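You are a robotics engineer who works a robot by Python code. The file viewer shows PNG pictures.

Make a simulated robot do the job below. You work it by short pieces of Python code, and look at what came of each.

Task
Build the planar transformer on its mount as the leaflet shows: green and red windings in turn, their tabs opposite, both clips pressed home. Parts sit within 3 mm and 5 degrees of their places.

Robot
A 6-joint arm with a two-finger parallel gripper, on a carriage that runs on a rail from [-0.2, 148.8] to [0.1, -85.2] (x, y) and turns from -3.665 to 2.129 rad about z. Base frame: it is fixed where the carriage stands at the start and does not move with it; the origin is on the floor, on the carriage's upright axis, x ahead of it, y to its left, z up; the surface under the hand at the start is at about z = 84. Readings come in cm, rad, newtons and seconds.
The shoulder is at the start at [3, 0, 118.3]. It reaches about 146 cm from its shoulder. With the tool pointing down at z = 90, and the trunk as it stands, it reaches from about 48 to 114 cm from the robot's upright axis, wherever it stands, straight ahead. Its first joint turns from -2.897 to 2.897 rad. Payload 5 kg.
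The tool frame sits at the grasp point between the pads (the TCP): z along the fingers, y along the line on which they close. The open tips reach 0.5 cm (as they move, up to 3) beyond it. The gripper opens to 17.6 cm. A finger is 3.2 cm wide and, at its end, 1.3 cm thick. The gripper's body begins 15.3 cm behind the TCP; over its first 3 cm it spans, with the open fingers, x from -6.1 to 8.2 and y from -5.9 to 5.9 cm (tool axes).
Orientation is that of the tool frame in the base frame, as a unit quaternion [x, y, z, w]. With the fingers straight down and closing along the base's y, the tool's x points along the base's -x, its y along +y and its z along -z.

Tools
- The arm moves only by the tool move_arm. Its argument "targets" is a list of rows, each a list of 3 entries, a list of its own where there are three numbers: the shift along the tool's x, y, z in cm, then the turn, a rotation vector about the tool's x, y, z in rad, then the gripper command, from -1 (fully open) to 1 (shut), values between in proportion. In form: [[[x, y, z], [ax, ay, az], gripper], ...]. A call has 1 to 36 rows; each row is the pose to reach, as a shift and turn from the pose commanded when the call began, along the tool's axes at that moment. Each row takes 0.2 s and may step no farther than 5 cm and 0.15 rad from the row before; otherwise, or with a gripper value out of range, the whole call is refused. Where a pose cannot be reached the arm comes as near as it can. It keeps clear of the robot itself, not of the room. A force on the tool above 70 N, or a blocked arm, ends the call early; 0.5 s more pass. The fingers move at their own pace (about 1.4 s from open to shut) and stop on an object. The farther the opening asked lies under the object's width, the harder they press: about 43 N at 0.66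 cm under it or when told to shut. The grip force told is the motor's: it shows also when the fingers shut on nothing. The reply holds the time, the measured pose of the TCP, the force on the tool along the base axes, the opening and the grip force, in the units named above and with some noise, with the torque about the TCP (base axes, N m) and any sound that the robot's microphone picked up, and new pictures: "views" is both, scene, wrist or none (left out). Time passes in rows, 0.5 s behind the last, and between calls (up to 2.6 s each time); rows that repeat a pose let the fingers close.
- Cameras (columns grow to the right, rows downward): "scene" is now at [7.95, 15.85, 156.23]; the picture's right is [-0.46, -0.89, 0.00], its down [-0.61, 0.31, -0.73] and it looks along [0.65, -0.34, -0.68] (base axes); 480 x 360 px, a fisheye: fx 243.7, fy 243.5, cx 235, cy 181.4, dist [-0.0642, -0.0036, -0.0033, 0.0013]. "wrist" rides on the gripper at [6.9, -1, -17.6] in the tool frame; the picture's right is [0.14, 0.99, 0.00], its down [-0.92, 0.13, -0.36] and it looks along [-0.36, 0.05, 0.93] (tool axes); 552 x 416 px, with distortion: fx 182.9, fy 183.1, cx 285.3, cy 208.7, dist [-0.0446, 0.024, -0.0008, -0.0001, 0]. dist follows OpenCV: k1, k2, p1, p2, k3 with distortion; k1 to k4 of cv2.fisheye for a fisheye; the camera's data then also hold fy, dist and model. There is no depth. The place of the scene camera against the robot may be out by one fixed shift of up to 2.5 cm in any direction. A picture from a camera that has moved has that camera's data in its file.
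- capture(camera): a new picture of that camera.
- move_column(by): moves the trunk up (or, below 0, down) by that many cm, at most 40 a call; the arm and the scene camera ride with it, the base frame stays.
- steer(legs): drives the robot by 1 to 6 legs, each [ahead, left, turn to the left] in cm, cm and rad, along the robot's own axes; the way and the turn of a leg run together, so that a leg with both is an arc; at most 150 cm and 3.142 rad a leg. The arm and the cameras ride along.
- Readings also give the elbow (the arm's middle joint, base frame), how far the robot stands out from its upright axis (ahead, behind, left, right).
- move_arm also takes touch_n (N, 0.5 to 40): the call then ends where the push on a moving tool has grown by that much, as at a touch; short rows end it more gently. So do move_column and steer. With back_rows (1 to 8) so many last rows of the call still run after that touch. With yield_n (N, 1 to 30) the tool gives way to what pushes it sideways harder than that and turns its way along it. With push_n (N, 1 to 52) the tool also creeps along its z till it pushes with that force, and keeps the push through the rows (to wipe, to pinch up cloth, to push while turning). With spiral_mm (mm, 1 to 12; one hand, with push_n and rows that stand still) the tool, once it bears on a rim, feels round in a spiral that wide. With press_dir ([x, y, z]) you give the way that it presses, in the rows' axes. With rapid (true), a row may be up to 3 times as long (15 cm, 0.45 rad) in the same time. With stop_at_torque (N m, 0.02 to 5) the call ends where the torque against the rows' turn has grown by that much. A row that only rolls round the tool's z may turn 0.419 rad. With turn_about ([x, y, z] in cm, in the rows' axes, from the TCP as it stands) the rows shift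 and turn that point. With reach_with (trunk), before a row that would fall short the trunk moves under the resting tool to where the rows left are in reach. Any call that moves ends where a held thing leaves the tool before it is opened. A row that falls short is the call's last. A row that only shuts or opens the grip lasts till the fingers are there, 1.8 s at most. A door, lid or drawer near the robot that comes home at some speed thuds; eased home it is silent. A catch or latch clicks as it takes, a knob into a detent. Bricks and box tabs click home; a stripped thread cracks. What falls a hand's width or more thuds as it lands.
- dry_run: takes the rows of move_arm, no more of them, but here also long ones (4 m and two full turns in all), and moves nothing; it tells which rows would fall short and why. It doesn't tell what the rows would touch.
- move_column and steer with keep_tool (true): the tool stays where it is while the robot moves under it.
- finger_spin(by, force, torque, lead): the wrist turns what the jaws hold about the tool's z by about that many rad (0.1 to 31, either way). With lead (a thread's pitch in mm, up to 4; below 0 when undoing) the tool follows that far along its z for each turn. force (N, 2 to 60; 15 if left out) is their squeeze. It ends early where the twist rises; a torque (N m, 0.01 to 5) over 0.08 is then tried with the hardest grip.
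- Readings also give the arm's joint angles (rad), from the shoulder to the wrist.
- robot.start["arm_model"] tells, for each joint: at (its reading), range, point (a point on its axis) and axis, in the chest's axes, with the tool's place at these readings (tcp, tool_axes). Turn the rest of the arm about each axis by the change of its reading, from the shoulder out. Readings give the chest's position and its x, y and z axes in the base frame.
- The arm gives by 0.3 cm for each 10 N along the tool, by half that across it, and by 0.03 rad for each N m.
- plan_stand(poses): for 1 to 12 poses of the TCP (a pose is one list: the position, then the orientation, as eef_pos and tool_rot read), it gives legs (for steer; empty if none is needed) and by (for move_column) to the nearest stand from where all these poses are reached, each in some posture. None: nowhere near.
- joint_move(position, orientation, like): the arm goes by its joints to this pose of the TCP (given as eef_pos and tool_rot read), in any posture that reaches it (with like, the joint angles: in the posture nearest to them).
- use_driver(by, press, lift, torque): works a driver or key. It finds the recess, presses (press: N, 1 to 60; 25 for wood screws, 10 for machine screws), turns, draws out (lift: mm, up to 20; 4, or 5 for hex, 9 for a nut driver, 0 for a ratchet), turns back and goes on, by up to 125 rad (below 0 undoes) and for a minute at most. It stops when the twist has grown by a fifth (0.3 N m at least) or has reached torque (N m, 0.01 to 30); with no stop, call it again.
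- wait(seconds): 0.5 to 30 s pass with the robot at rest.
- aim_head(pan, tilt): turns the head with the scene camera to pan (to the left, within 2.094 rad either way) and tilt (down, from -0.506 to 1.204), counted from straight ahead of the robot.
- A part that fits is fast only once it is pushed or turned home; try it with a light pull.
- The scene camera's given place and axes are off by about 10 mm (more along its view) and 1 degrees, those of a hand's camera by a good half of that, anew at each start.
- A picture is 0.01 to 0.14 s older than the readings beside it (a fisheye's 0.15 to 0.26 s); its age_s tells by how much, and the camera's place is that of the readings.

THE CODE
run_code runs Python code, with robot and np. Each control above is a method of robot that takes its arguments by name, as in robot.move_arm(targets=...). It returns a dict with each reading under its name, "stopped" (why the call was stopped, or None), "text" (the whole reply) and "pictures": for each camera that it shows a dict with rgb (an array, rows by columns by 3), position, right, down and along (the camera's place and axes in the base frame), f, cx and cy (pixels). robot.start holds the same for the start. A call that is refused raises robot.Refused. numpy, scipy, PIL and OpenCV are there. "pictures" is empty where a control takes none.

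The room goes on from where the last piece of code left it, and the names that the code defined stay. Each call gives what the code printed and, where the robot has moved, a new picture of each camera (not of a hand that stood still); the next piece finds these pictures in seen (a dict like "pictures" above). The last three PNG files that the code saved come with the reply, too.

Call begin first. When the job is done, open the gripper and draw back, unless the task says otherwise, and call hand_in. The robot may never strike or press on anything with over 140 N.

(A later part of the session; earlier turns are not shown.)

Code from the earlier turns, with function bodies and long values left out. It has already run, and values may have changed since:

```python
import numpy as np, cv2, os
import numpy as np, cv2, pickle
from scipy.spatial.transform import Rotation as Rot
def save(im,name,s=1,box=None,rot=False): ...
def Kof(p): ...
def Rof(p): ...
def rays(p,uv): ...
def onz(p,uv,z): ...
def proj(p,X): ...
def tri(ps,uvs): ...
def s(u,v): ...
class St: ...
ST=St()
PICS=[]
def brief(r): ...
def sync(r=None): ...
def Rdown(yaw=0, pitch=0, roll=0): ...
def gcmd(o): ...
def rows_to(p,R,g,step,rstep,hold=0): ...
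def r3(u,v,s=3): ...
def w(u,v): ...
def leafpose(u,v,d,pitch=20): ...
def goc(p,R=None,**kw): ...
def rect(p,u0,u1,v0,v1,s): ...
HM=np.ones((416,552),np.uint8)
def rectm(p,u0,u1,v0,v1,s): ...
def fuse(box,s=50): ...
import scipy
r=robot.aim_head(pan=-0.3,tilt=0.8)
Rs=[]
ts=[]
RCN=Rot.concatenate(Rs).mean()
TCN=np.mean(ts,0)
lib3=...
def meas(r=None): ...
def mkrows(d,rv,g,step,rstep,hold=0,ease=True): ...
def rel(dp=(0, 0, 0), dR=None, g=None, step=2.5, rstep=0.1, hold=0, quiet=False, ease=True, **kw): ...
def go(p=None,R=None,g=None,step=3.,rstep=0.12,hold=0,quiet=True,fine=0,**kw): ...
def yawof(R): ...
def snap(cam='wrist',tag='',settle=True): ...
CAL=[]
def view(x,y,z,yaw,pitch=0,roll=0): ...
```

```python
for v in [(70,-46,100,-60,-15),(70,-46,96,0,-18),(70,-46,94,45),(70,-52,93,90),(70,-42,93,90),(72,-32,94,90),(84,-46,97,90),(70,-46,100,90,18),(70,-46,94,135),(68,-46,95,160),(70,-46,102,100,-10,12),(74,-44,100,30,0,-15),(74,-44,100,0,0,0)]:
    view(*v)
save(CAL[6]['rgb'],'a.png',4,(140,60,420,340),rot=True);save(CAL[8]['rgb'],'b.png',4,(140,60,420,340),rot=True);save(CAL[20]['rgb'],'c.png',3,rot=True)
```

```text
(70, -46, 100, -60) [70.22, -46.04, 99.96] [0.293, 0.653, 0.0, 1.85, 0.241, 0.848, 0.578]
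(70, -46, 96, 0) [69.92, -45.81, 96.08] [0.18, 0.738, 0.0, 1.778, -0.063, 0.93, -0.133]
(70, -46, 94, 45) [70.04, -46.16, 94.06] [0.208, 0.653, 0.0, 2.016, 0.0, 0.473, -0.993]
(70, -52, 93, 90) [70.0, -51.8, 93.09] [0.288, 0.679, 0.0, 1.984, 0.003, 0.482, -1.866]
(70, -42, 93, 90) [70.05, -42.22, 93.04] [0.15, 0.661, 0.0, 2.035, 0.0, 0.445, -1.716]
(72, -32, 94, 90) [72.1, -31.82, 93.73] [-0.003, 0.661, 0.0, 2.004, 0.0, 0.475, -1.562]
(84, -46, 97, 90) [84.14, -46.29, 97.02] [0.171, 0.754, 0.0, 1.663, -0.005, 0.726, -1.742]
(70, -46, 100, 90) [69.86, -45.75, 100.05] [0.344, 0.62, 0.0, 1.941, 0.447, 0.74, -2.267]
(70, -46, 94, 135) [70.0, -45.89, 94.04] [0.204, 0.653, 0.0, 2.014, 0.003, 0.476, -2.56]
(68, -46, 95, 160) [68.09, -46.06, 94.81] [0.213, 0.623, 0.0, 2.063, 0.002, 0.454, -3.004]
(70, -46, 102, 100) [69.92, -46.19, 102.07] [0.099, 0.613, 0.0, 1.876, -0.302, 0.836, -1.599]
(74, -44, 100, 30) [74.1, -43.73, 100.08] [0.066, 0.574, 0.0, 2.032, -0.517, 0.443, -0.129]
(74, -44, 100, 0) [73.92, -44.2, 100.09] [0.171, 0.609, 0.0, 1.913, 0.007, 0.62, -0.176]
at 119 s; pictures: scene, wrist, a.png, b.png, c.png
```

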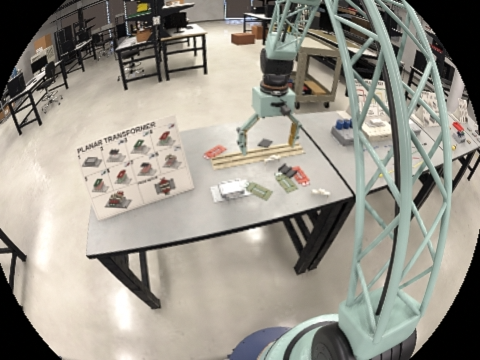

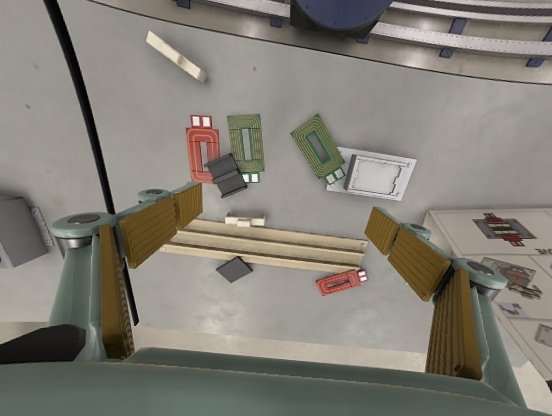

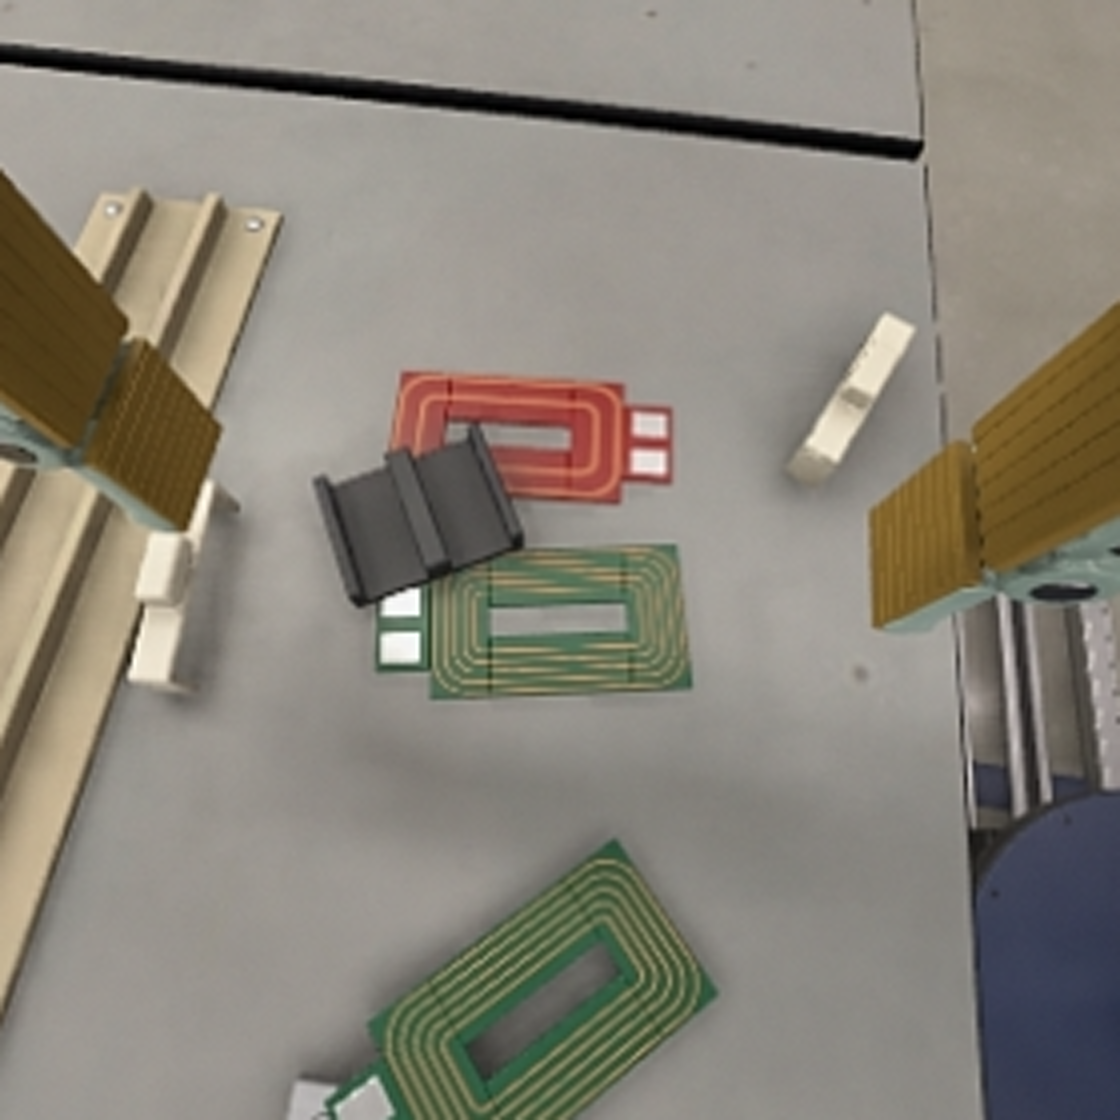

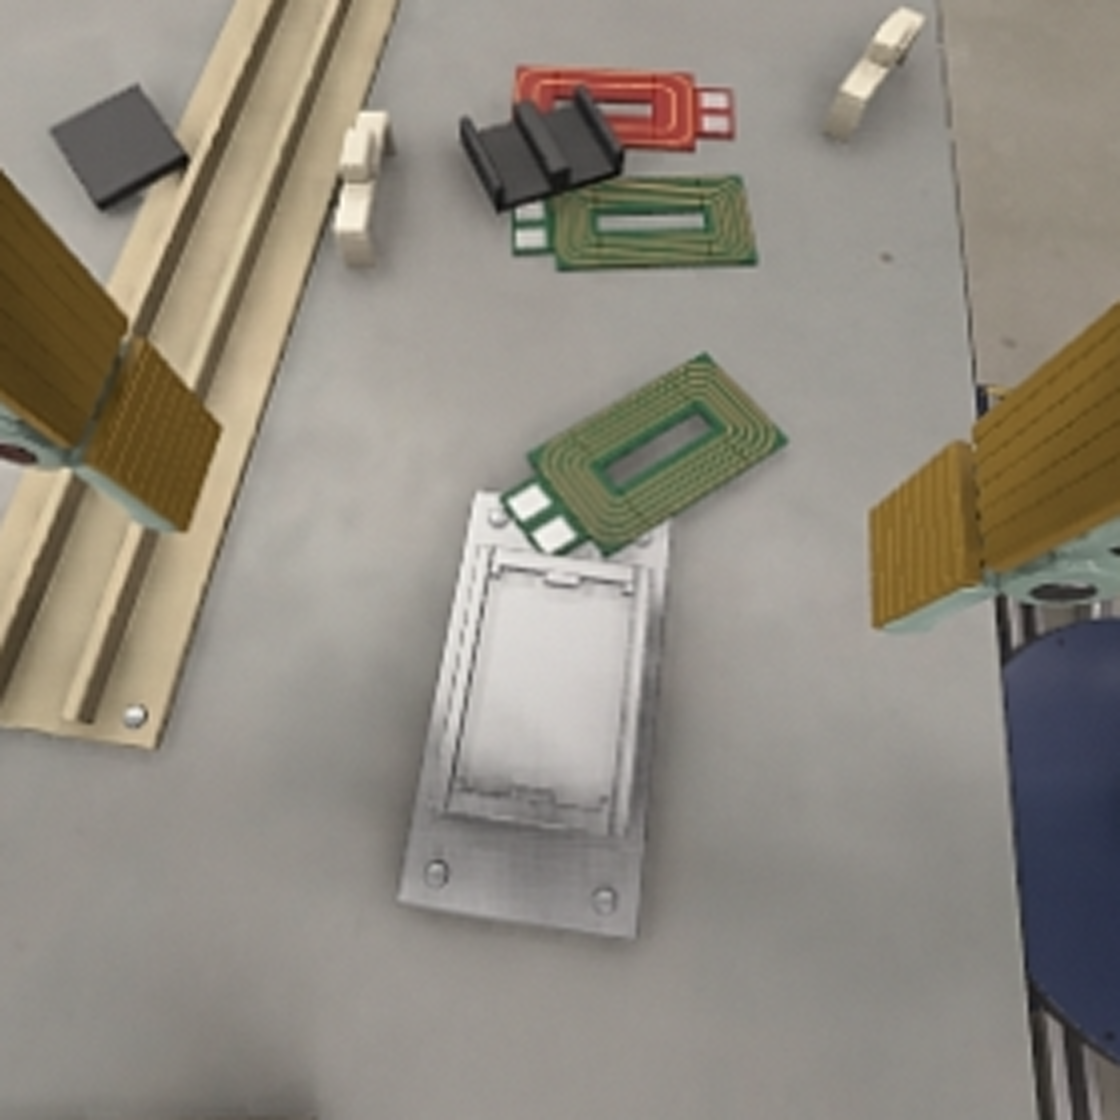

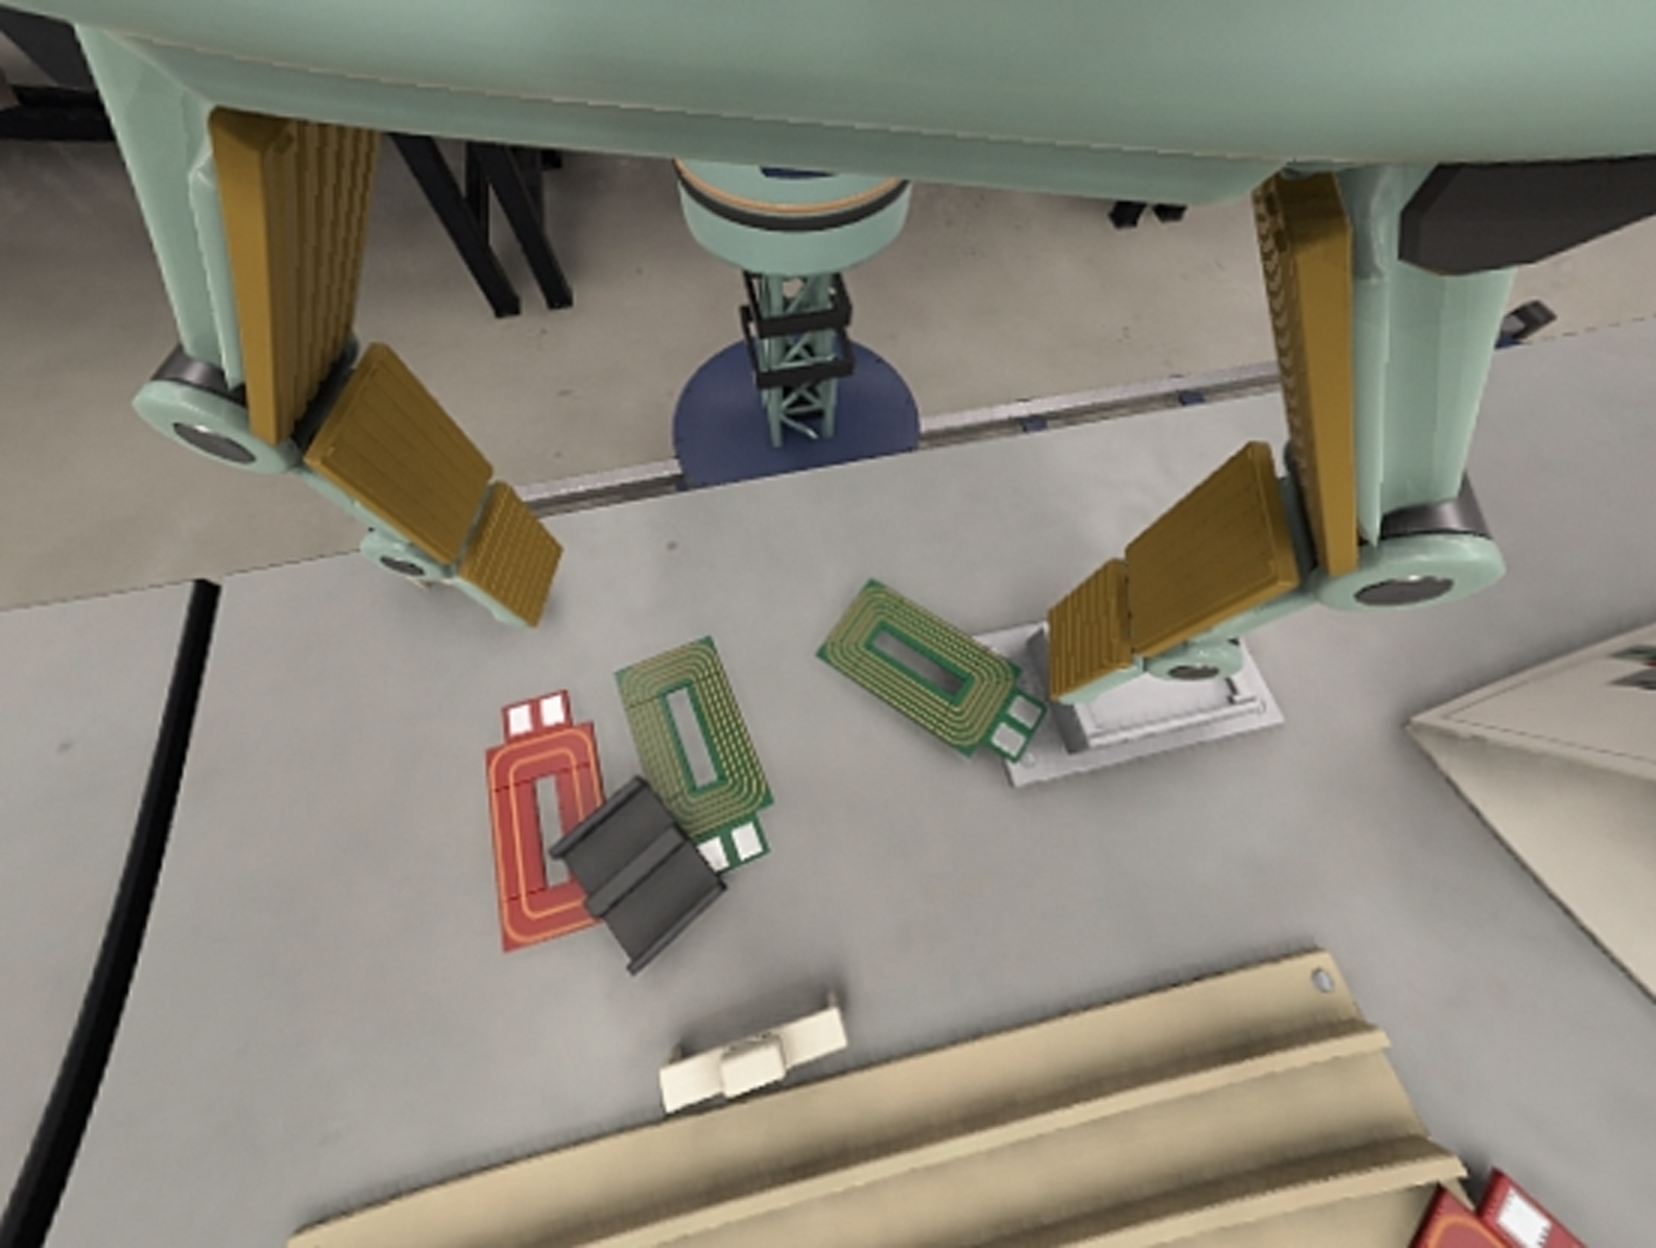

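```python
def ortho(p,x0,x1,y0,y1,z,s,mask=False):
    # picture: up = +x, left = +y
    Y,X=np.meshgrid(np.arange(y1,y0,-1/s),np.arange(x1,x0,-1/s))
    P3=np.stack([X,Y,np.full_like(X,z)],-1)
    m=proj(p,P3.reshape(-1,3)).reshape(*X.shape,2).astype(np.float32)
    im=cv2.remap(p['rgb'],m[...,0],m[...,1],cv2.INTER_CUBIC)
    if mask: return im,cv2.remap(HM,m[...,0],m[...,1],cv2.INTER_NEAREST)
    return im
def grid(im,x0,x1,y0,y1,s,d=2):
    im=im.copy()
    for x in np.arange(np.ceil(x0/d)*d,x1,d):
        v=int(round((x1-x)*s)); cv2.line(im,(0,v),(12,v),(0,0,255),1); cv2.putText(im,'%g'%x,(14,v+4),0,0.45,(0,0,255),1)
        for y in np.arange(np.ceil(y0/d)*d,y1,d): cv2.circle(im,(int(round((y1-y)*s)),v),1,(0,0,255),-1)
    for y in np.arange(np.ceil(y0/d)*d,y1,d):
        u=int(round((y1-y)*s)); cv2.line(im,(u,0),(u,12),(0,0,255),1); cv2.putText(im,'%g'%y,(u-14,26),0,0.45,(0,0,255),1)
    return im
B=(52,102,-72,-18)
save(grid(ortho(CAL[23],*B,84.2,28),*B,28),'a.png'); save(grid(ortho(CAL[9],*B,84.2,28),*B,28),'b.png')
```

```text
at 119 s; pictures: a.png, b.png
```

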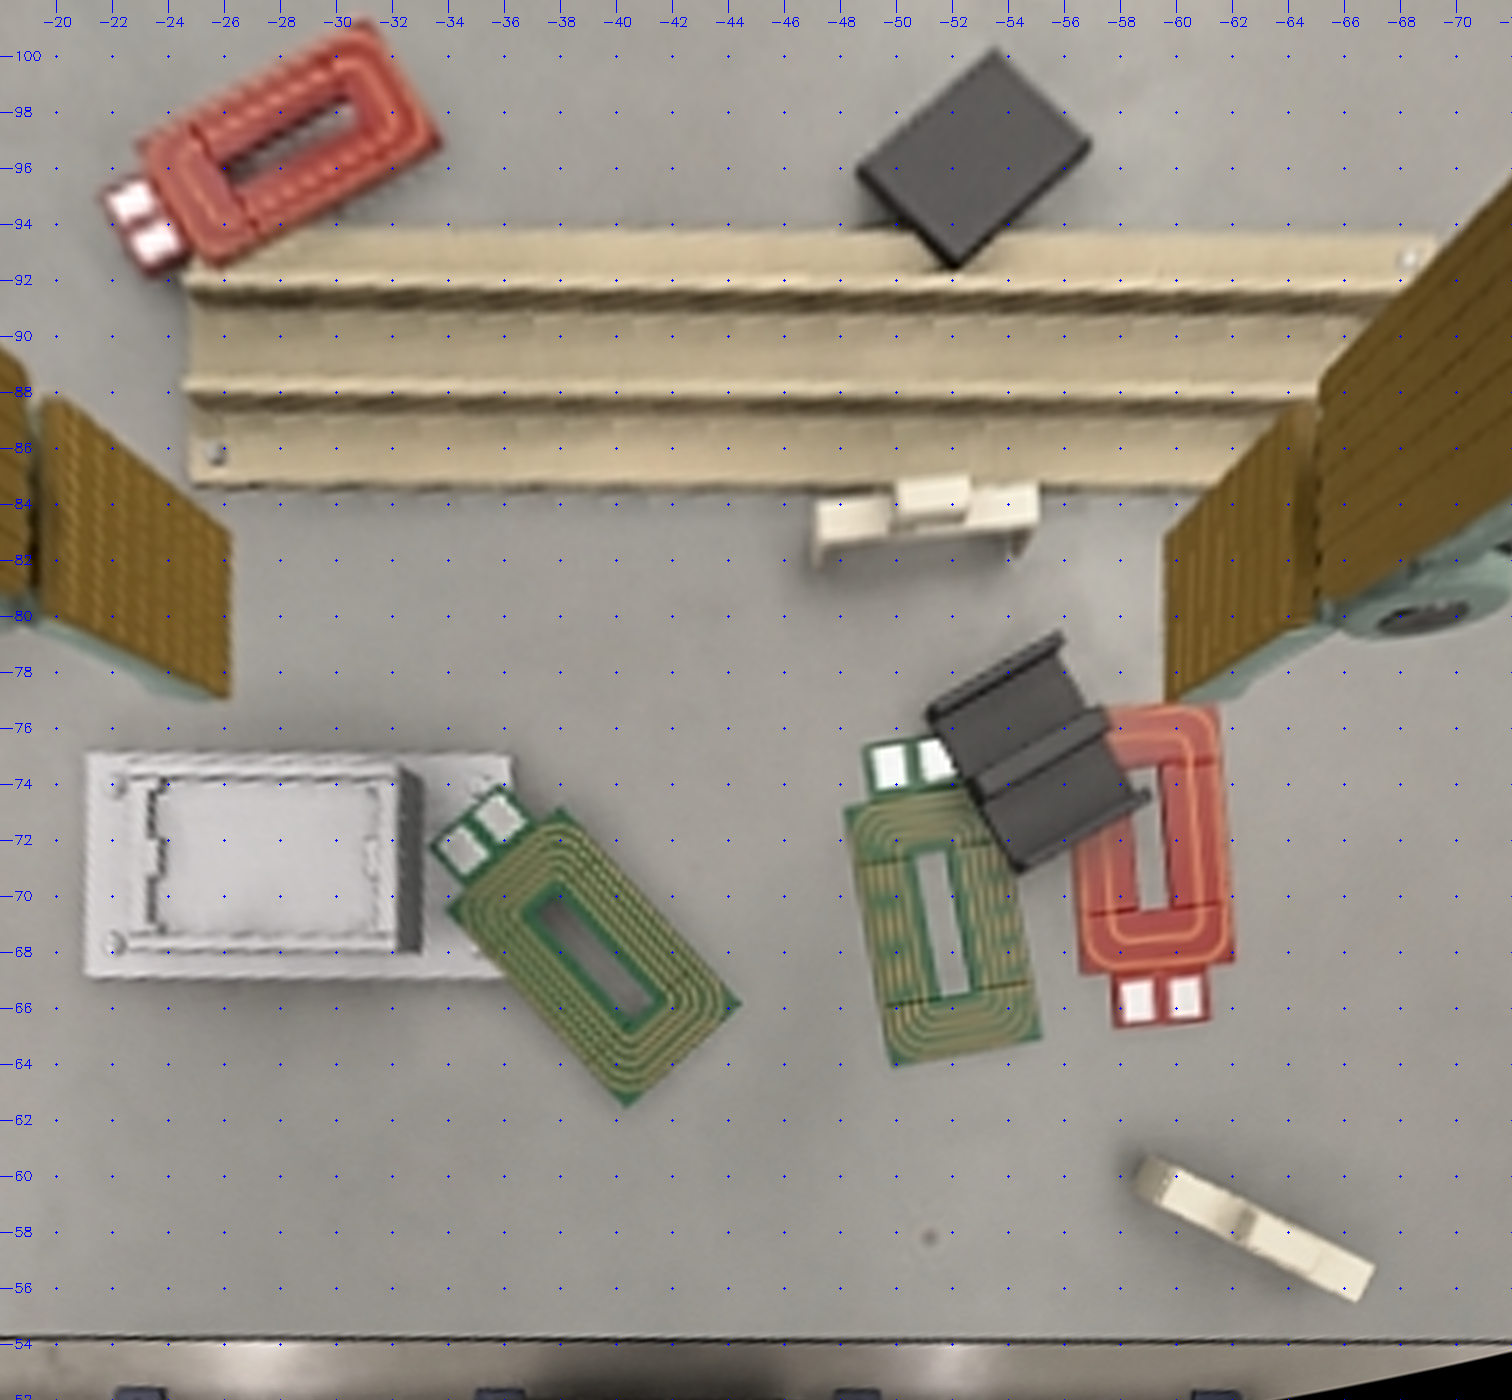

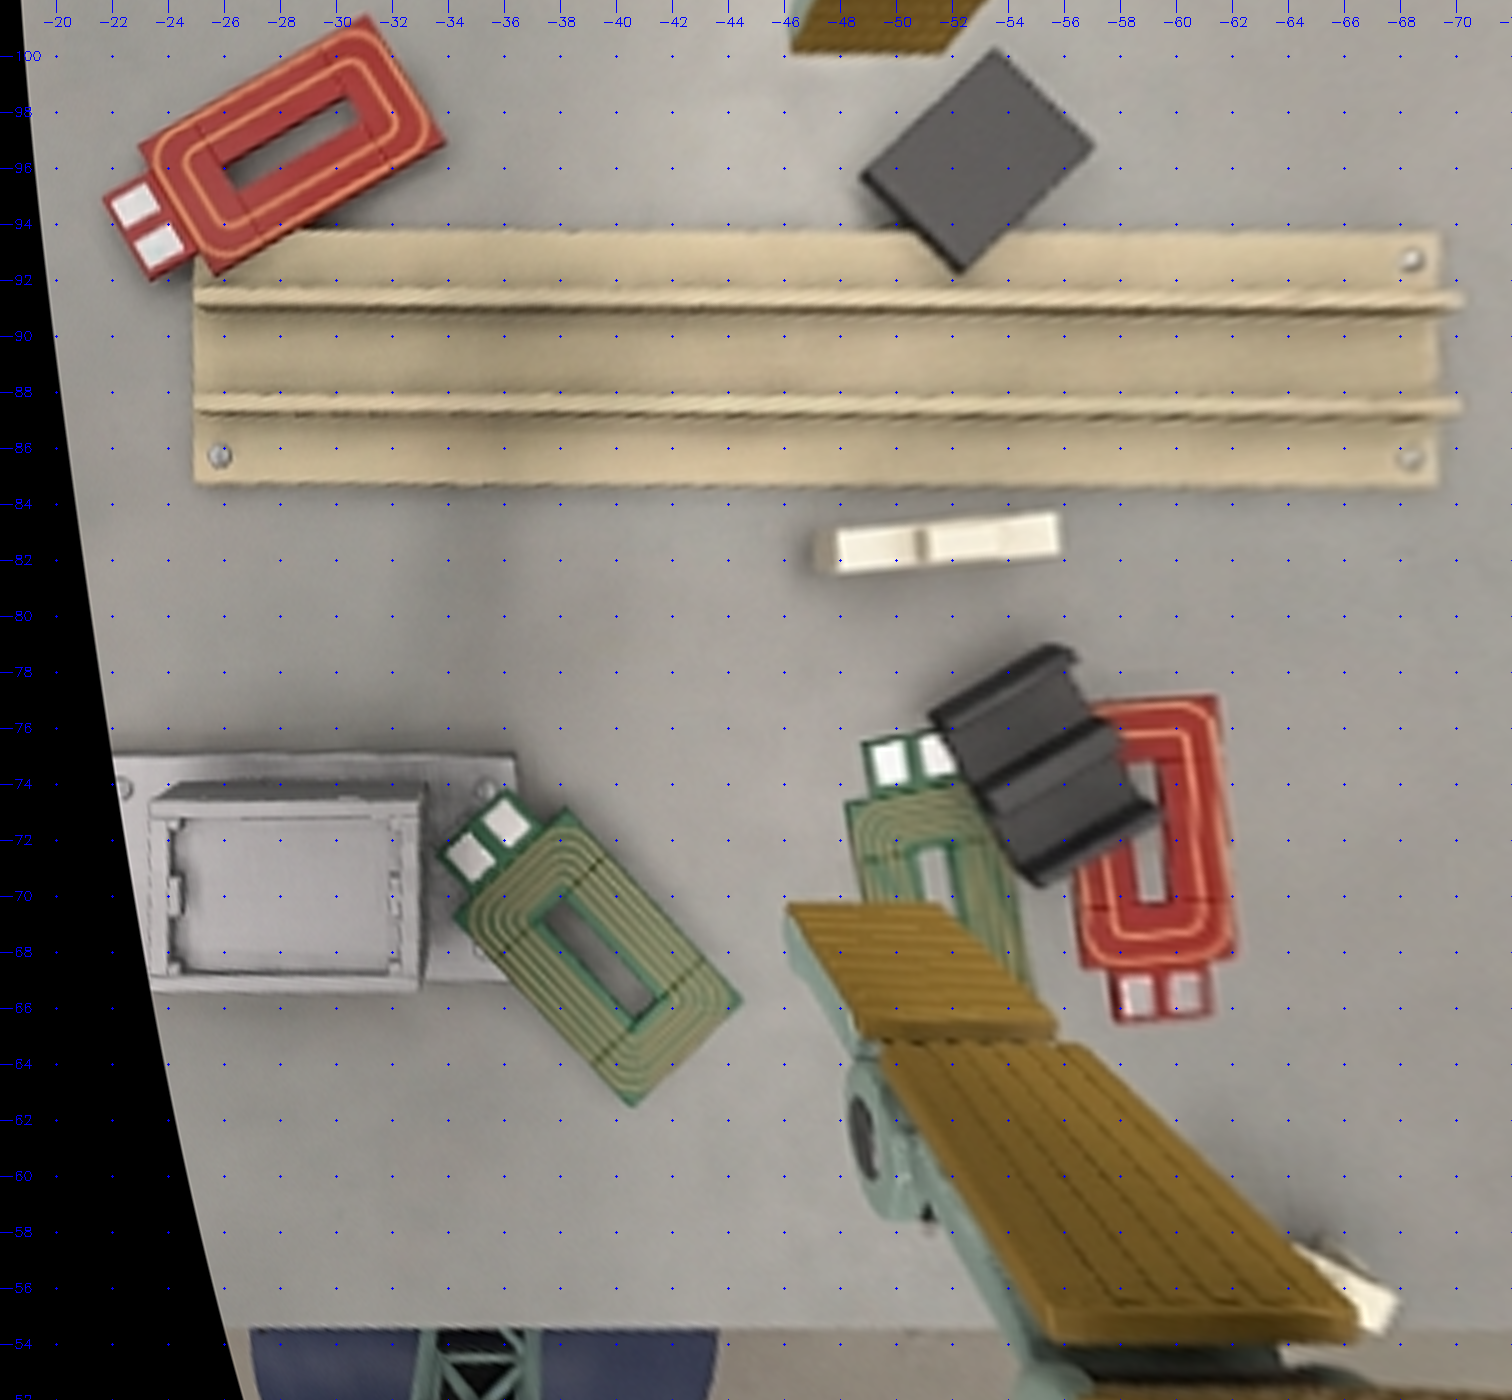

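```python
from scipy.optimize import least_squares
F=np.array([(62.6,-40.5,84.2),(66.2,-44.4,84.2),(73.0,-38.1,84.7),(72.6,-36,84.8),(71.6,-34.7,84.8),(65.9,-40.9,84.3),(69.6,-37.8,84.5),
(64.0,-49.9,84.2),(65.0,-55.1,84.2),(73.3,-48.2,84.2),(74.7,-49.7,84.2),(66.5,-52.2,84.2),(71.5,-51.3,84.2),
(67.7,-62.1,84.2),(67.4,-56.7,84.2),(77,-61.5,84.2),(66.3,-58.6,84.2),(66.4,-60.3,84.2),(69.7,-59.1,84.2),
(101.3,-31,84.2),(96.9,-33.8,84.3),(96.8,-23,84.5),(94.7,-22.7,84.6),(93.3,-23.6,84.7),(100.2,-53.5,84.4),(96.9,-57,84.5),
(84.7,-24.9,84.3),(84.7,-69.4,84.3),(93.7,-69.4,84.3),(57.8,-51.2,84.0),(75.1,-21.1,84.4),(67.2,-21.1,84.4)],float)
HE=np.zeros(6)  # correction in camera axes: rotvec, shift
def corr(p,he=None,extra=None):
    he=HE if he is None else he
    q=dict(p); R0=np.array([p.get('right0',p['right']),p.get('down0',p['down']),p.get('along0',p['along'])],float); o0=np.array(p.get('position0',p['position']),float)
    q['right0'],q['down0'],q['along0']=R0; q['position0']=o0
    U,_,Vt=np.linalg.svd(R0); R0=U@Vt
    R=(R0.T@Rot.from_rotvec(he[:3]).as_matrix()); o=o0+R0.T@he[3:6]
    if extra is not None: R=Rot.from_rotvec(extra[:3]).as_matrix()@R; o=o+extra[3:]
    q['right'],q['down'],q['along']=R.T; q['position']=o
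    return q
def patch(p,X,h,s=20):
    im,m=ortho(p,X[0]-h,X[0]+h+1e-6,X[1]-h-1e-6,X[1]+h,X[2],s,True) if False else (None,None)
    a=np.arange(-round(h*s),round(h*s)+1)/s; Y,Xx=np.meshgrid(X[1]-a,X[0]-a)
    P3=np.stack([Xx,Y,np.full_like(Xx,X[2])],-1).reshape(-1,3)
    if ((P3-p['position'])@p['along']).min()<3: return None,None
    m=proj(p,P3).reshape(*Xx.shape,2).astype(np.float32)
    return cv2.remap(p['rgb'],m[...,0],m[...,1],cv2.INTER_CUBIC).astype(np.float32),cv2.remap(HM,m[...,0],m[...,1],cv2.INTER_NEAREST)
def match(big,T):
    c=cv2.matchTemplate(big,T,cv2.TM_CCOEFF_NORMED); j,i=np.unravel_index(c.argmax(),c.shape)
    if not(0<j<c.shape[0]-1 and 0<i<c.shape[1]-1): return None,0
    sp=lambda a,b,c_: 0.5*(a-c_)/(a-2*b+c_-1e-9)
    return np.array([j+sp(*c[j-1:j+2,i]),i+sp(*c[j,i-1:i+2])])-(c.shape[0]-1)/2,c[j,i]
def track(cams,F,h=0.9,sr=0.6,first=False):
    obs=[];TT=[]
    for k,X in enumerate(F):
        Ps={}
        for i,p in enumerate(cams):
            im,m=patch(p,X,h+sr)
            if im is None or m.min()==0: continue
            d=rays(p,proj(p,X))[0]
            if -d[2]<0.55: continue
            Ps[i]=cv2.GaussianBlur(im,(0,0),1.0)
        n=round(sr*20)
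        if not Ps: TT.append(None); continue
        if first:
            i0=23 if 23 in Ps else list(Ps)[0]; T=Ps[i0][n:-n,n:-n]
        else: T=np.median([v[n:-n,n:-n] for v in Ps.values()],0).astype(np.float32)
        TT.append(T)
        for i,im in Ps.items():
            d,c=match(im,T)
            if d is not None and c>0.85: obs.append((i,k,*proj(cams[i],X-np.r_[d/20,0])[0]))
    return np.array(obs),TT
def BA(pics,obs,F,free=0.0,intr=False):
    n=len(pics); I=obs[:,0].astype(int);K=obs[:,1].astype(int)
    def cams(x):
        out=[]
        for i,p in enumerate(pics):
            q=corr(p,x[:6],x[9+3*len(F):].reshape(-1,6)[i] if free else None)
            if intr: q['f']=182.9*(1+x[6]);q['fy']=183.1*(1+x[6]);q['cx']=285.3+x[7];q['cy']=208.7+x[8]
            out.append(q)
        return out
    def res(x):
        X=x[9:9+3*len(F)].reshape(-1,3); r=[]
        for i,q in enumerate(cams(x)):
            m=I==i
            if m.any(): r.append((proj(q,X[K[m]])-obs[m,2:]).ravel()/0.2)
        r.append((X-F).ravel()/3); r.append(x[6:9]/[0.02,5,5])
        if free: r.append((x[9+3*len(F):].reshape(-1,6)/(free*np.array([.002]*3+[.05]*3))).ravel())
        return np.concatenate(r)
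    x0=np.r_[HE,0,0,0,F.ravel(),np.zeros(6*n if free else 0)]
    s=least_squares(res,x0,loss='soft_l1',x_scale='jac',max_nfev=25)
    r=s.fun[:2*len(obs)]*0.2; print('n',len(obs),'rms',np.sqrt(np.mean(r**2)),'mad',np.median(abs(r))*1.48,'he',s.x[:3]*57.3,s.x[3:6],'intr',s.x[6:9])
    return s.x,cams(s.x)
cams=[corr(p) for p in CAL]
for it in range(3):
    obs,TT=track(cams,F,first=it==0)
    x,cams=BA(CAL,obs,F); HE=x[:6]; F=x[9:9+3*len(F)].reshape(-1,3)
x1,cams1=BA(CAL,obs,F,free=1); print(x1[9+3*len(F):].reshape(-1,6)*[57.3,57.3,57.3,1,1,1])
x2,cams2=BA(CAL,obs,F,free=1,intr=True)
print(np.c_[F,x1[9:9+3*len(F)].reshape(-1,3),np.bincount(obs[:,1].astype(int),minlength=len(F))])
```

```text
n 558 rms 0.47940876056287607 mad 0.3857129094883095 he [-0.086  0.052 -0.335] [-0.147 -0.019  0.154] intr [-0. -0.  0.]
n 561 rms 0.48167814217495103 mad 0.3839017244612438 he [-0.098  0.053 -0.331] [-0.148 -0.026  0.156] intr [-0.  0.  0.]
n 561 rms 0.48098306267716634 mad 0.3869852439066443 he [-0.097  0.053 -0.328] [-0.148 -0.025  0.157] intr [ 0. -0. -0.]
n 561 rms 0.14121805226183184 mad 0.09552165054048373 he [-0.124  0.04  -0.285] [-0.145 -0.054  0.189] intr [0. 0. 0.]
[[ 0.086  0.03  -0.043  0.056 -0.024 -0.01 ]
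 [-0.022  0.017 -0.038 -0.11  -0.023 -0.002]
 [-0.013 -0.012  0.072 -0.006  0.01   0.057]
 [ 0.057 -0.01  -0.035 -0.022  0.07   0.106]
 [ 0.016  0.005  0.046 -0.051 -0.01   0.049]
 [-0.054  0.005 -0.036  0.129  0.01  -0.038]
 [-0.134 -0.021  0.024  0.011 -0.032 -0.051]
 [ 0.046  0.039 -0.024 -0.006 -0.002  0.003]
 [ 0.043  0.11  -0.019 -0.049 -0.001 -0.012]
 [ 0.039 -0.018 -0.038 -0.014  0.012  0.095]
 [-0.04   0.135 -0.039  0.082 -0.028 -0.022]
 [ 0.029 -0.076 -0.045  0.027 -0.    -0.008]
 [ 0.066  0.012 -0.046 -0.001  0.029 -0.038]
 [ 0.015 -0.058 -0.024  0.014  0.102  0.031]
 [ 0.01  -0.052  0.058  0.036  0.058  0.011]
 [ 0.014 -0.026  0.03  -0.016 -0.033 -0.065]
 [-0.023 -0.034  0.069  0.043  0.009 -0.097]
 [-0.01  -0.128 -0.038  0.026 -0.022 -0.012]
 [-0.018  0.042  0.076  0.013 -0.03  -0.013]
 [-0.098 -0.119 -0.07   0.023  0.051  0.014]
 [ 0.051  0.132 -0.045 -0.057  0.015  0.011]
 [-0.007  0.122  0.041 -0.115 -0.004  0.05 ]
 [-0.024  0.028  0.048 -0.012 -0.151 -0.   ]
 [ 0.017  0.031  0.057 -0.022 -0.006 -0.006]]
n 561 rms 0.1348186882683912 mad 0.08904084016467494 he [-0.002  0.034 -0.266] [-0.217 -0.154  0.37 ] intr [-0.003 -0.468 -0.808]
[[ 62.673 -40.781  84.425  62.684 -40.769  84.439  23.   ]
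 [ 66.26  -44.593  84.288  66.258 -44.581  84.252  22.   ]
 [ 73.04  -38.269  84.627  73.032 -38.283  84.64   23.   ]
 [ 72.568 -36.218  84.936  72.575 -36.212  84.902  22.   ]
 [ 71.561 -34.957  85.     71.576 -34.957  84.968  20.   ]
 [ 65.949 -41.142  84.479  65.939 -41.13   84.458  17.   ]
 [ 69.61  -38.037  84.758  69.613 -38.035  84.761  19.   ]
 [ 64.085 -50.08   84.188  64.085 -50.068  84.159  23.   ]
 [ 65.15  -55.199  84.358  65.13  -55.202  84.276  21.   ]
 [ 73.36  -48.314  84.159  73.353 -48.31   84.12   23.   ]
 [ 74.718 -49.798  84.294  74.717 -49.791  84.25   23.   ]
 [ 66.634 -52.339  84.239  66.631 -52.332  84.149  23.   ]
 [ 71.547 -51.429  84.225  71.541 -51.424  84.154  22.   ]
 [ 67.834 -62.166  84.343  67.821 -62.15   84.291  20.   ]
 [ 67.54  -56.829  84.21   67.532 -56.818  84.156  22.   ]
 [ 76.991 -61.601  84.31   76.973 -61.559  84.317  16.   ]
 [ 66.452 -58.665  84.355  66.437 -58.673  84.265  20.   ]
 [ 66.567 -60.339  84.354  66.551 -60.348  84.269  21.   ]
 [ 69.844 -59.179  84.219  69.835 -59.178  84.166  22.   ]
 [101.168 -31.013  84.308 101.137 -31.021  84.278  10.   ]
 [ 96.446 -33.956  84.587  96.545 -33.944  84.465  12.   ]
 [ 96.376 -23.178  84.62   96.511 -23.164  84.534  10.   ]
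 [ 94.247 -22.911  84.836  94.385 -22.879  84.723  11.   ]
 [ 92.964 -23.753  84.935  93.077 -23.72   84.805  13.   ]
 [100.141 -53.291  84.667 100.024 -53.301  84.685  14.   ]
 [ 96.817 -56.808  84.669  96.719 -56.794  84.715  14.   ]
 [ 84.536 -25.153  84.599  84.542 -25.155  84.548  15.   ]
 [ 84.756 -69.419  84.387  84.643 -69.282  84.548   9.   ]
 [ 93.519 -69.267  84.471  93.425 -69.196  84.555   5.   ]
 [ 57.987 -51.382  84.197  57.953 -51.383  84.079  17.   ]
 [ 75.021 -21.378  84.566  74.988 -21.524  84.707  13.   ]
 [ 67.108 -21.58   84.703  67.127 -21.58   84.674  16.   ]]
at 119 s; pictures: none, as the robot has not moved
```

```python
HE=x1[:6].copy(); F=x1[9:9+3*len(F)].reshape(-1,3).copy(); CAMS=cams1
obs,TT=track(CAMS,F)
# camera in tool, from refined poses
ts=[];Rs=[]
for p in CAMS:
    Rt=Rot.from_quat(p['rot']); ts.append(Rt.inv().apply(p['position']-np.array(p['eef']))); Rs.append(Rt.inv()*Rot.from_matrix(Rof(p).T))
TC=np.mean(ts,0); RC=Rot.concatenate(Rs).mean(); print(TC,np.std(ts,0),np.degrees(np.std([(RC.inv()*r).as_rotvec() for r in Rs],0)))
def toolfrom(p):
    Rt=Rot.from_matrix(Rof(p).T)*RC.inv(); return p['position']-Rt.apply(TC),Rt
e1=np.array([toolfrom(p)[0]-p['eef'] for p in CAMS]); e2=np.array([toolfrom(p)[0]-toolfrom(corr(p))[0] for p in CAMS])
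print(e1.std(0),e2.std(0)); print(np.c_[e1,e2])
def fuseo(cams,B,z,s,mind=0.7):
    acc=0;ws=0
    for p in cams:
        c=np.array([(B[0]+B[1])/2,(B[2]+B[3])/2,z]); d=c-p['position']; L=np.linalg.norm(d)
        if -d[2]/L<mind or d@p['along']/L<0.55: continue
        im,m=ortho(p,*B,z,s,True); wv=m*(1/(d@p['along']))**4; acc=acc+im*wv[...,None]; ws=ws+wv
    o=acc/(ws[...,None]+1e-15); return np.clip(o+0.8*(o-cv2.GaussianBlur(o,(0,0),s/10)),0,255).astype(np.uint8)
B=(66.5,75.5,-34.5,-23)
ims=[grid(fuseo(CAMS,B,z,65),*B,65,1) for z in (86.0,86.3,86.6,86.9)]
save(np.vstack([np.hstack(ims[:2]),np.hstack(ims[2:])]),'a.png')
B=(70,80,-60,-50)
ims=[grid(fuseo(CAMS,B,z,65),*B,65,1) for z in (84.4,84.8,85.3,85.7)]
save(np.vstack([np.hstack(ims[:2]),np.hstack(ims[2:])]),'b.png')
```

```text
[  6.868  -1.115 -17.461] [0.078 0.077 0.061] [0.067 0.09  0.059]
[0.052 0.071 0.058] [0.063 0.05  0.046]
[[ 0.015  0.054  0.012  0.047 -0.003 -0.012]
 [-0.081 -0.029  0.033 -0.114 -0.034 -0.004]
 [-0.121 -0.031  0.027 -0.003  0.014  0.058]
 [-0.086  0.061  0.054 -0.018  0.083  0.109]
 [-0.014  0.08   0.029 -0.053  0.002  0.048]
 [ 0.002 -0.028  0.107  0.125 -0.01  -0.035]
 [-0.037  0.043 -0.125  0.02  -0.072 -0.035]
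 [-0.038 -0.06  -0.08  -0.021  0.011 -0.003]
 [-0.132 -0.104  0.05  -0.084  0.012 -0.019]
 [ 0.018 -0.003 -0.109 -0.013  0.023  0.091]
 [ 0.014  0.018 -0.016  0.036 -0.038 -0.01 ]
 [ 0.019 -0.039  0.031  0.051  0.008 -0.006]
 [-0.064 -0.111 -0.036 -0.004  0.049 -0.037]
 [ 0.003  0.025 -0.05   0.034  0.105  0.037]
 [-0.    -0.037 -0.014  0.044  0.059  0.011]
 [ 0.023  0.042 -0.045 -0.012 -0.029 -0.064]
 [-0.029 -0.055 -0.007  0.046  0.001 -0.101]
 [-0.143  0.149  0.066  0.07  -0.025 -0.016]
 [ 0.001  0.041 -0.035 -0.014 -0.036 -0.016]
 [ 0.013  0.017  0.005  0.064  0.028 -0.005]
 [-0.099 -0.024  0.08  -0.096  0.036  0.028]
 [-0.017  0.138  0.077 -0.155 -0.01   0.061]
 [-0.096 -0.144  0.011 -0.021 -0.152 -0.004]
 [-0.028  0.052 -0.051 -0.033  0.006 -0.009]]
at 119 s; pictures: a.png, b.png
```

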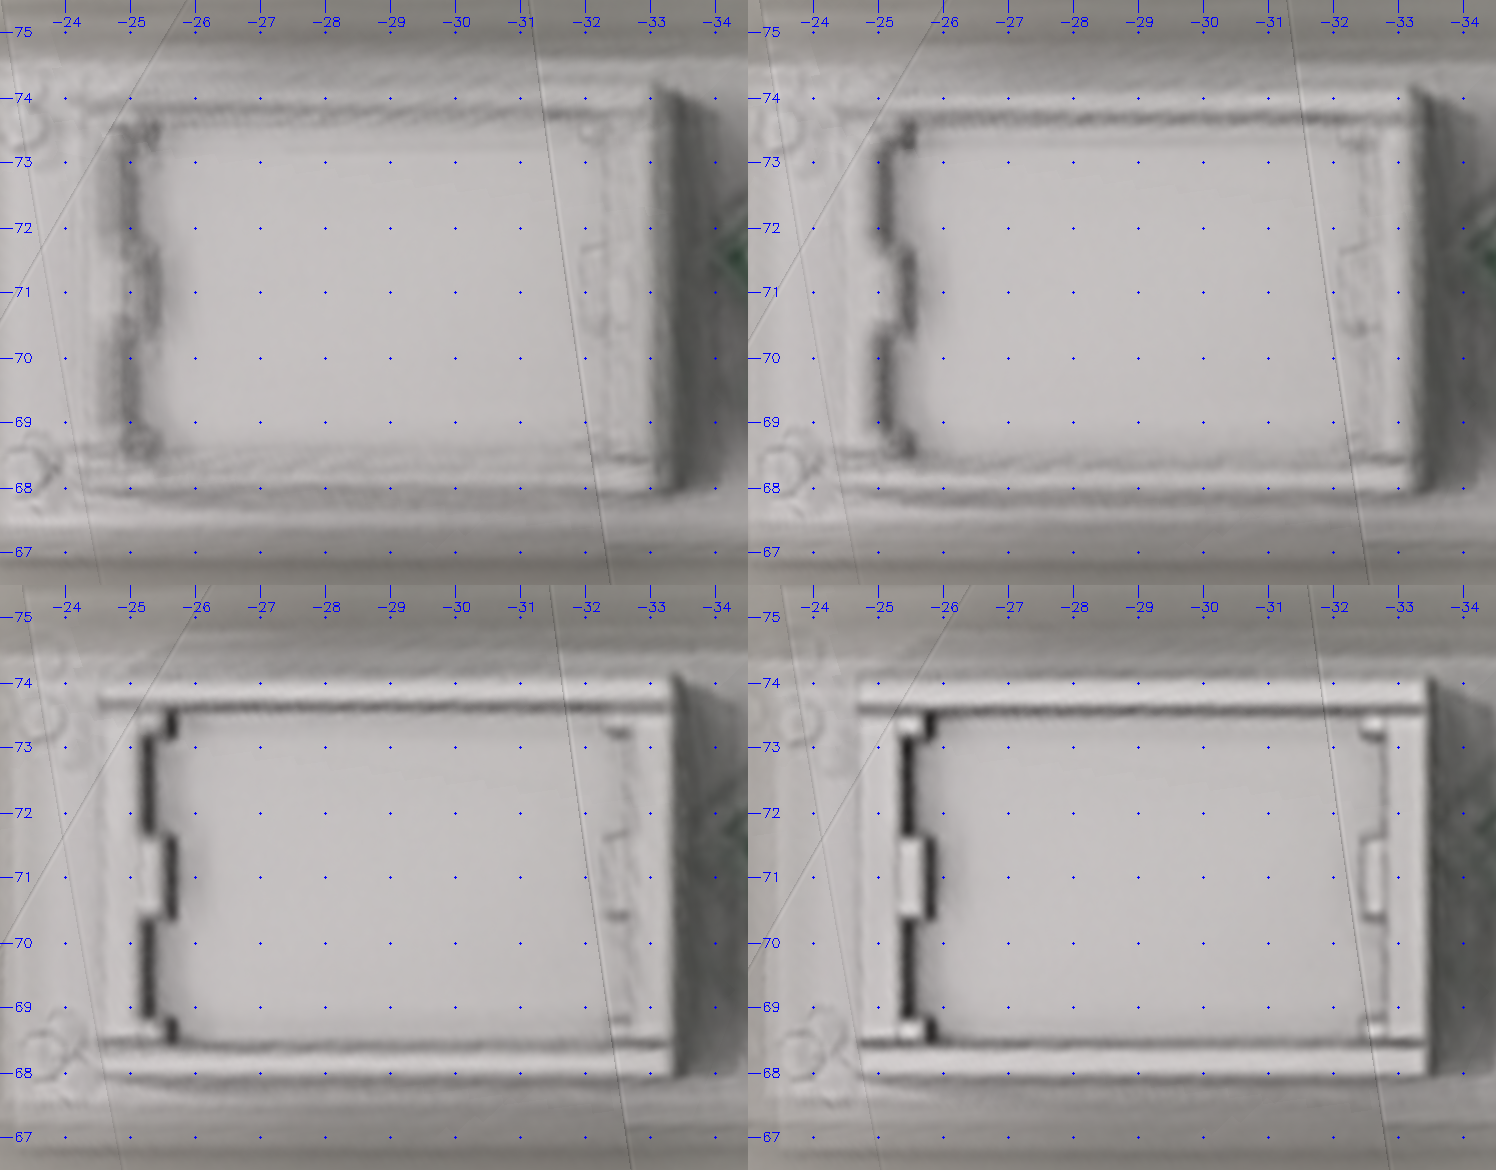

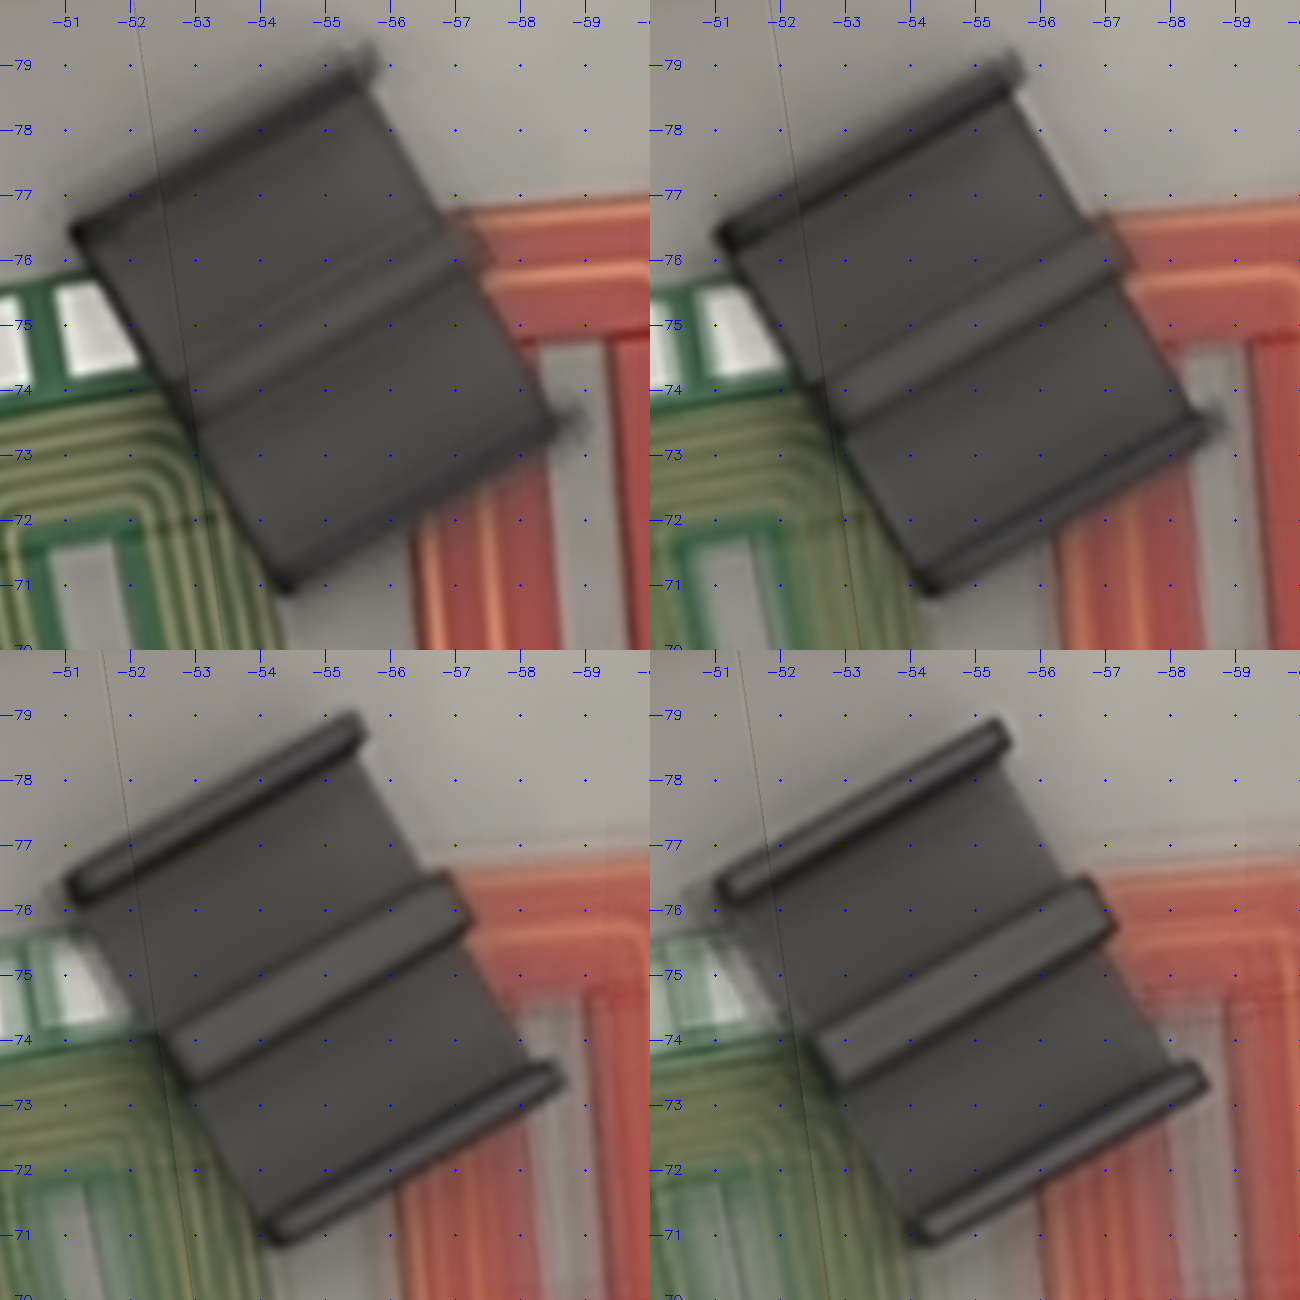

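```python
FOK=np.ones(len(F),bool)
def locate(p,verbose=False,h=0.9,sr=0.5):
    q=corr(p); n=round(sr*20); ex=np.zeros(6); info=None
    for it in range(2):
        X=[];U=[]
        for k in np.where(FOK)[0]:
            if TT[k] is None: continue
            im,m=patch(q,F[k],h+sr)
            if im is None or (m*0+cv2.remap(p.get('mask',HM),*[a.astype(np.float32).reshape(1,1) for a in proj(q,F[k])[0]],cv2.INTER_NEAREST)).min()==0: continue
            if 'mask' not in p and m.min()==0: continue
            if -rays(q,proj(q,F[k]))[0][2]<0.5: continue
            d,c=match(cv2.GaussianBlur(im,(0,0),1.0),TT[k])
            if d is not None and c>0.87: X.append(F[k]);U.append(proj(q,F[k]-np.r_[d/20,0])[0])
        if len(X)<2: break
        X=np.array(X);U=np.array(U)
        f=lambda e:np.r_[(proj(corr(p,None,e),X)-U).ravel()/0.18,e/np.array([.0014]*3+[.06]*3)]
        s=least_squares(f,ex,loss='soft_l1',x_scale=[.002]*3+[.05]*3); ex=s.x; q=corr(p,None,ex); info=(len(X),round(float(np.sqrt(np.mean(s.fun[:-6]**2))*.18),2))
    if verbose: print('locate',info,np.degrees(ex[:3]).round(2),ex[3:].round(3))
    q['info']=info
    return q
MV=[]
def view(x,y,z,yaw,pitch=0,roll=0,L=MV):
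    go([x,y,z],Rdown(yaw,pitch,roll)); p=locate(snap(tag='v'),True); L.append(p); return p
for v in [(73,-32,92,0),(66,-32,92,0),(71,-31,91,50),(71,-31,91,90),(70,-33,91,130),(71,-36,94,20),(72,-34,91,-45),(71,-33,91,-90),(71,-27,91,-90),(68,-33,91,-135),(71,-34,93,-90),(71,-38,91,-90,30),(71,-33,92,-90,30)]:
    view(*v)
save(MV[-2]['rgb'],'a.png',5,(170,30,420,250),rot=True);save(MV[-1]['rgb'],'b.png',5,(170,80,420,300),rot=True);save(MV[1]['rgb'],'c.png',7,(220,170,400,310),rot=True)
```

```text
locate (20, 0.13) [-0.03  0.06  0.04] [-0.005 -0.109  0.057]
locate (14, 0.15) [ 0.05  0.01 -0.01] [-0.027  0.004  0.138]
locate (9, 0.13) [-0.04  0.01  0.07] [ 0.028 -0.038 -0.071]
locate (6, 0.13) [0.02 0.   0.09] [ 0.067 -0.032  0.027]
locate (15, 0.15) [ 0.02  0.01 -0.08] [-0.014 -0.029  0.038]
locate (20, 0.12) [ 0.05  0.08 -0.  ] [-0.064  0.082 -0.015]
locate (8, 0.08) [-0.05  0.01  0.02] [ 0.004 -0.063  0.01 ]
locate (21, 0.22) [ 0.06  0.07 -0.02] [-0.073 -0.004  0.131]
locate (12, 0.13) [-0.02  0.1  -0.02] [-0.056  0.054  0.018]
locate (14, 0.2) [ 0.03  0.02 -0.  ] [-0.117 -0.015 -0.05 ]
locate (22, 0.22) [ 0.04  0.07 -0.08] [-0.112 -0.057 -0.009]
locate (4, 0.14) [-0.08  0.09  0.06] [ 0.03  -0.13  -0.011]
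locate (6, 0.16) [-0.03  0.2   0.03] [-0.004 -0.03  -0.029]
at 152 s; pictures: scene, wrist, a.png, b.png, c.png
```

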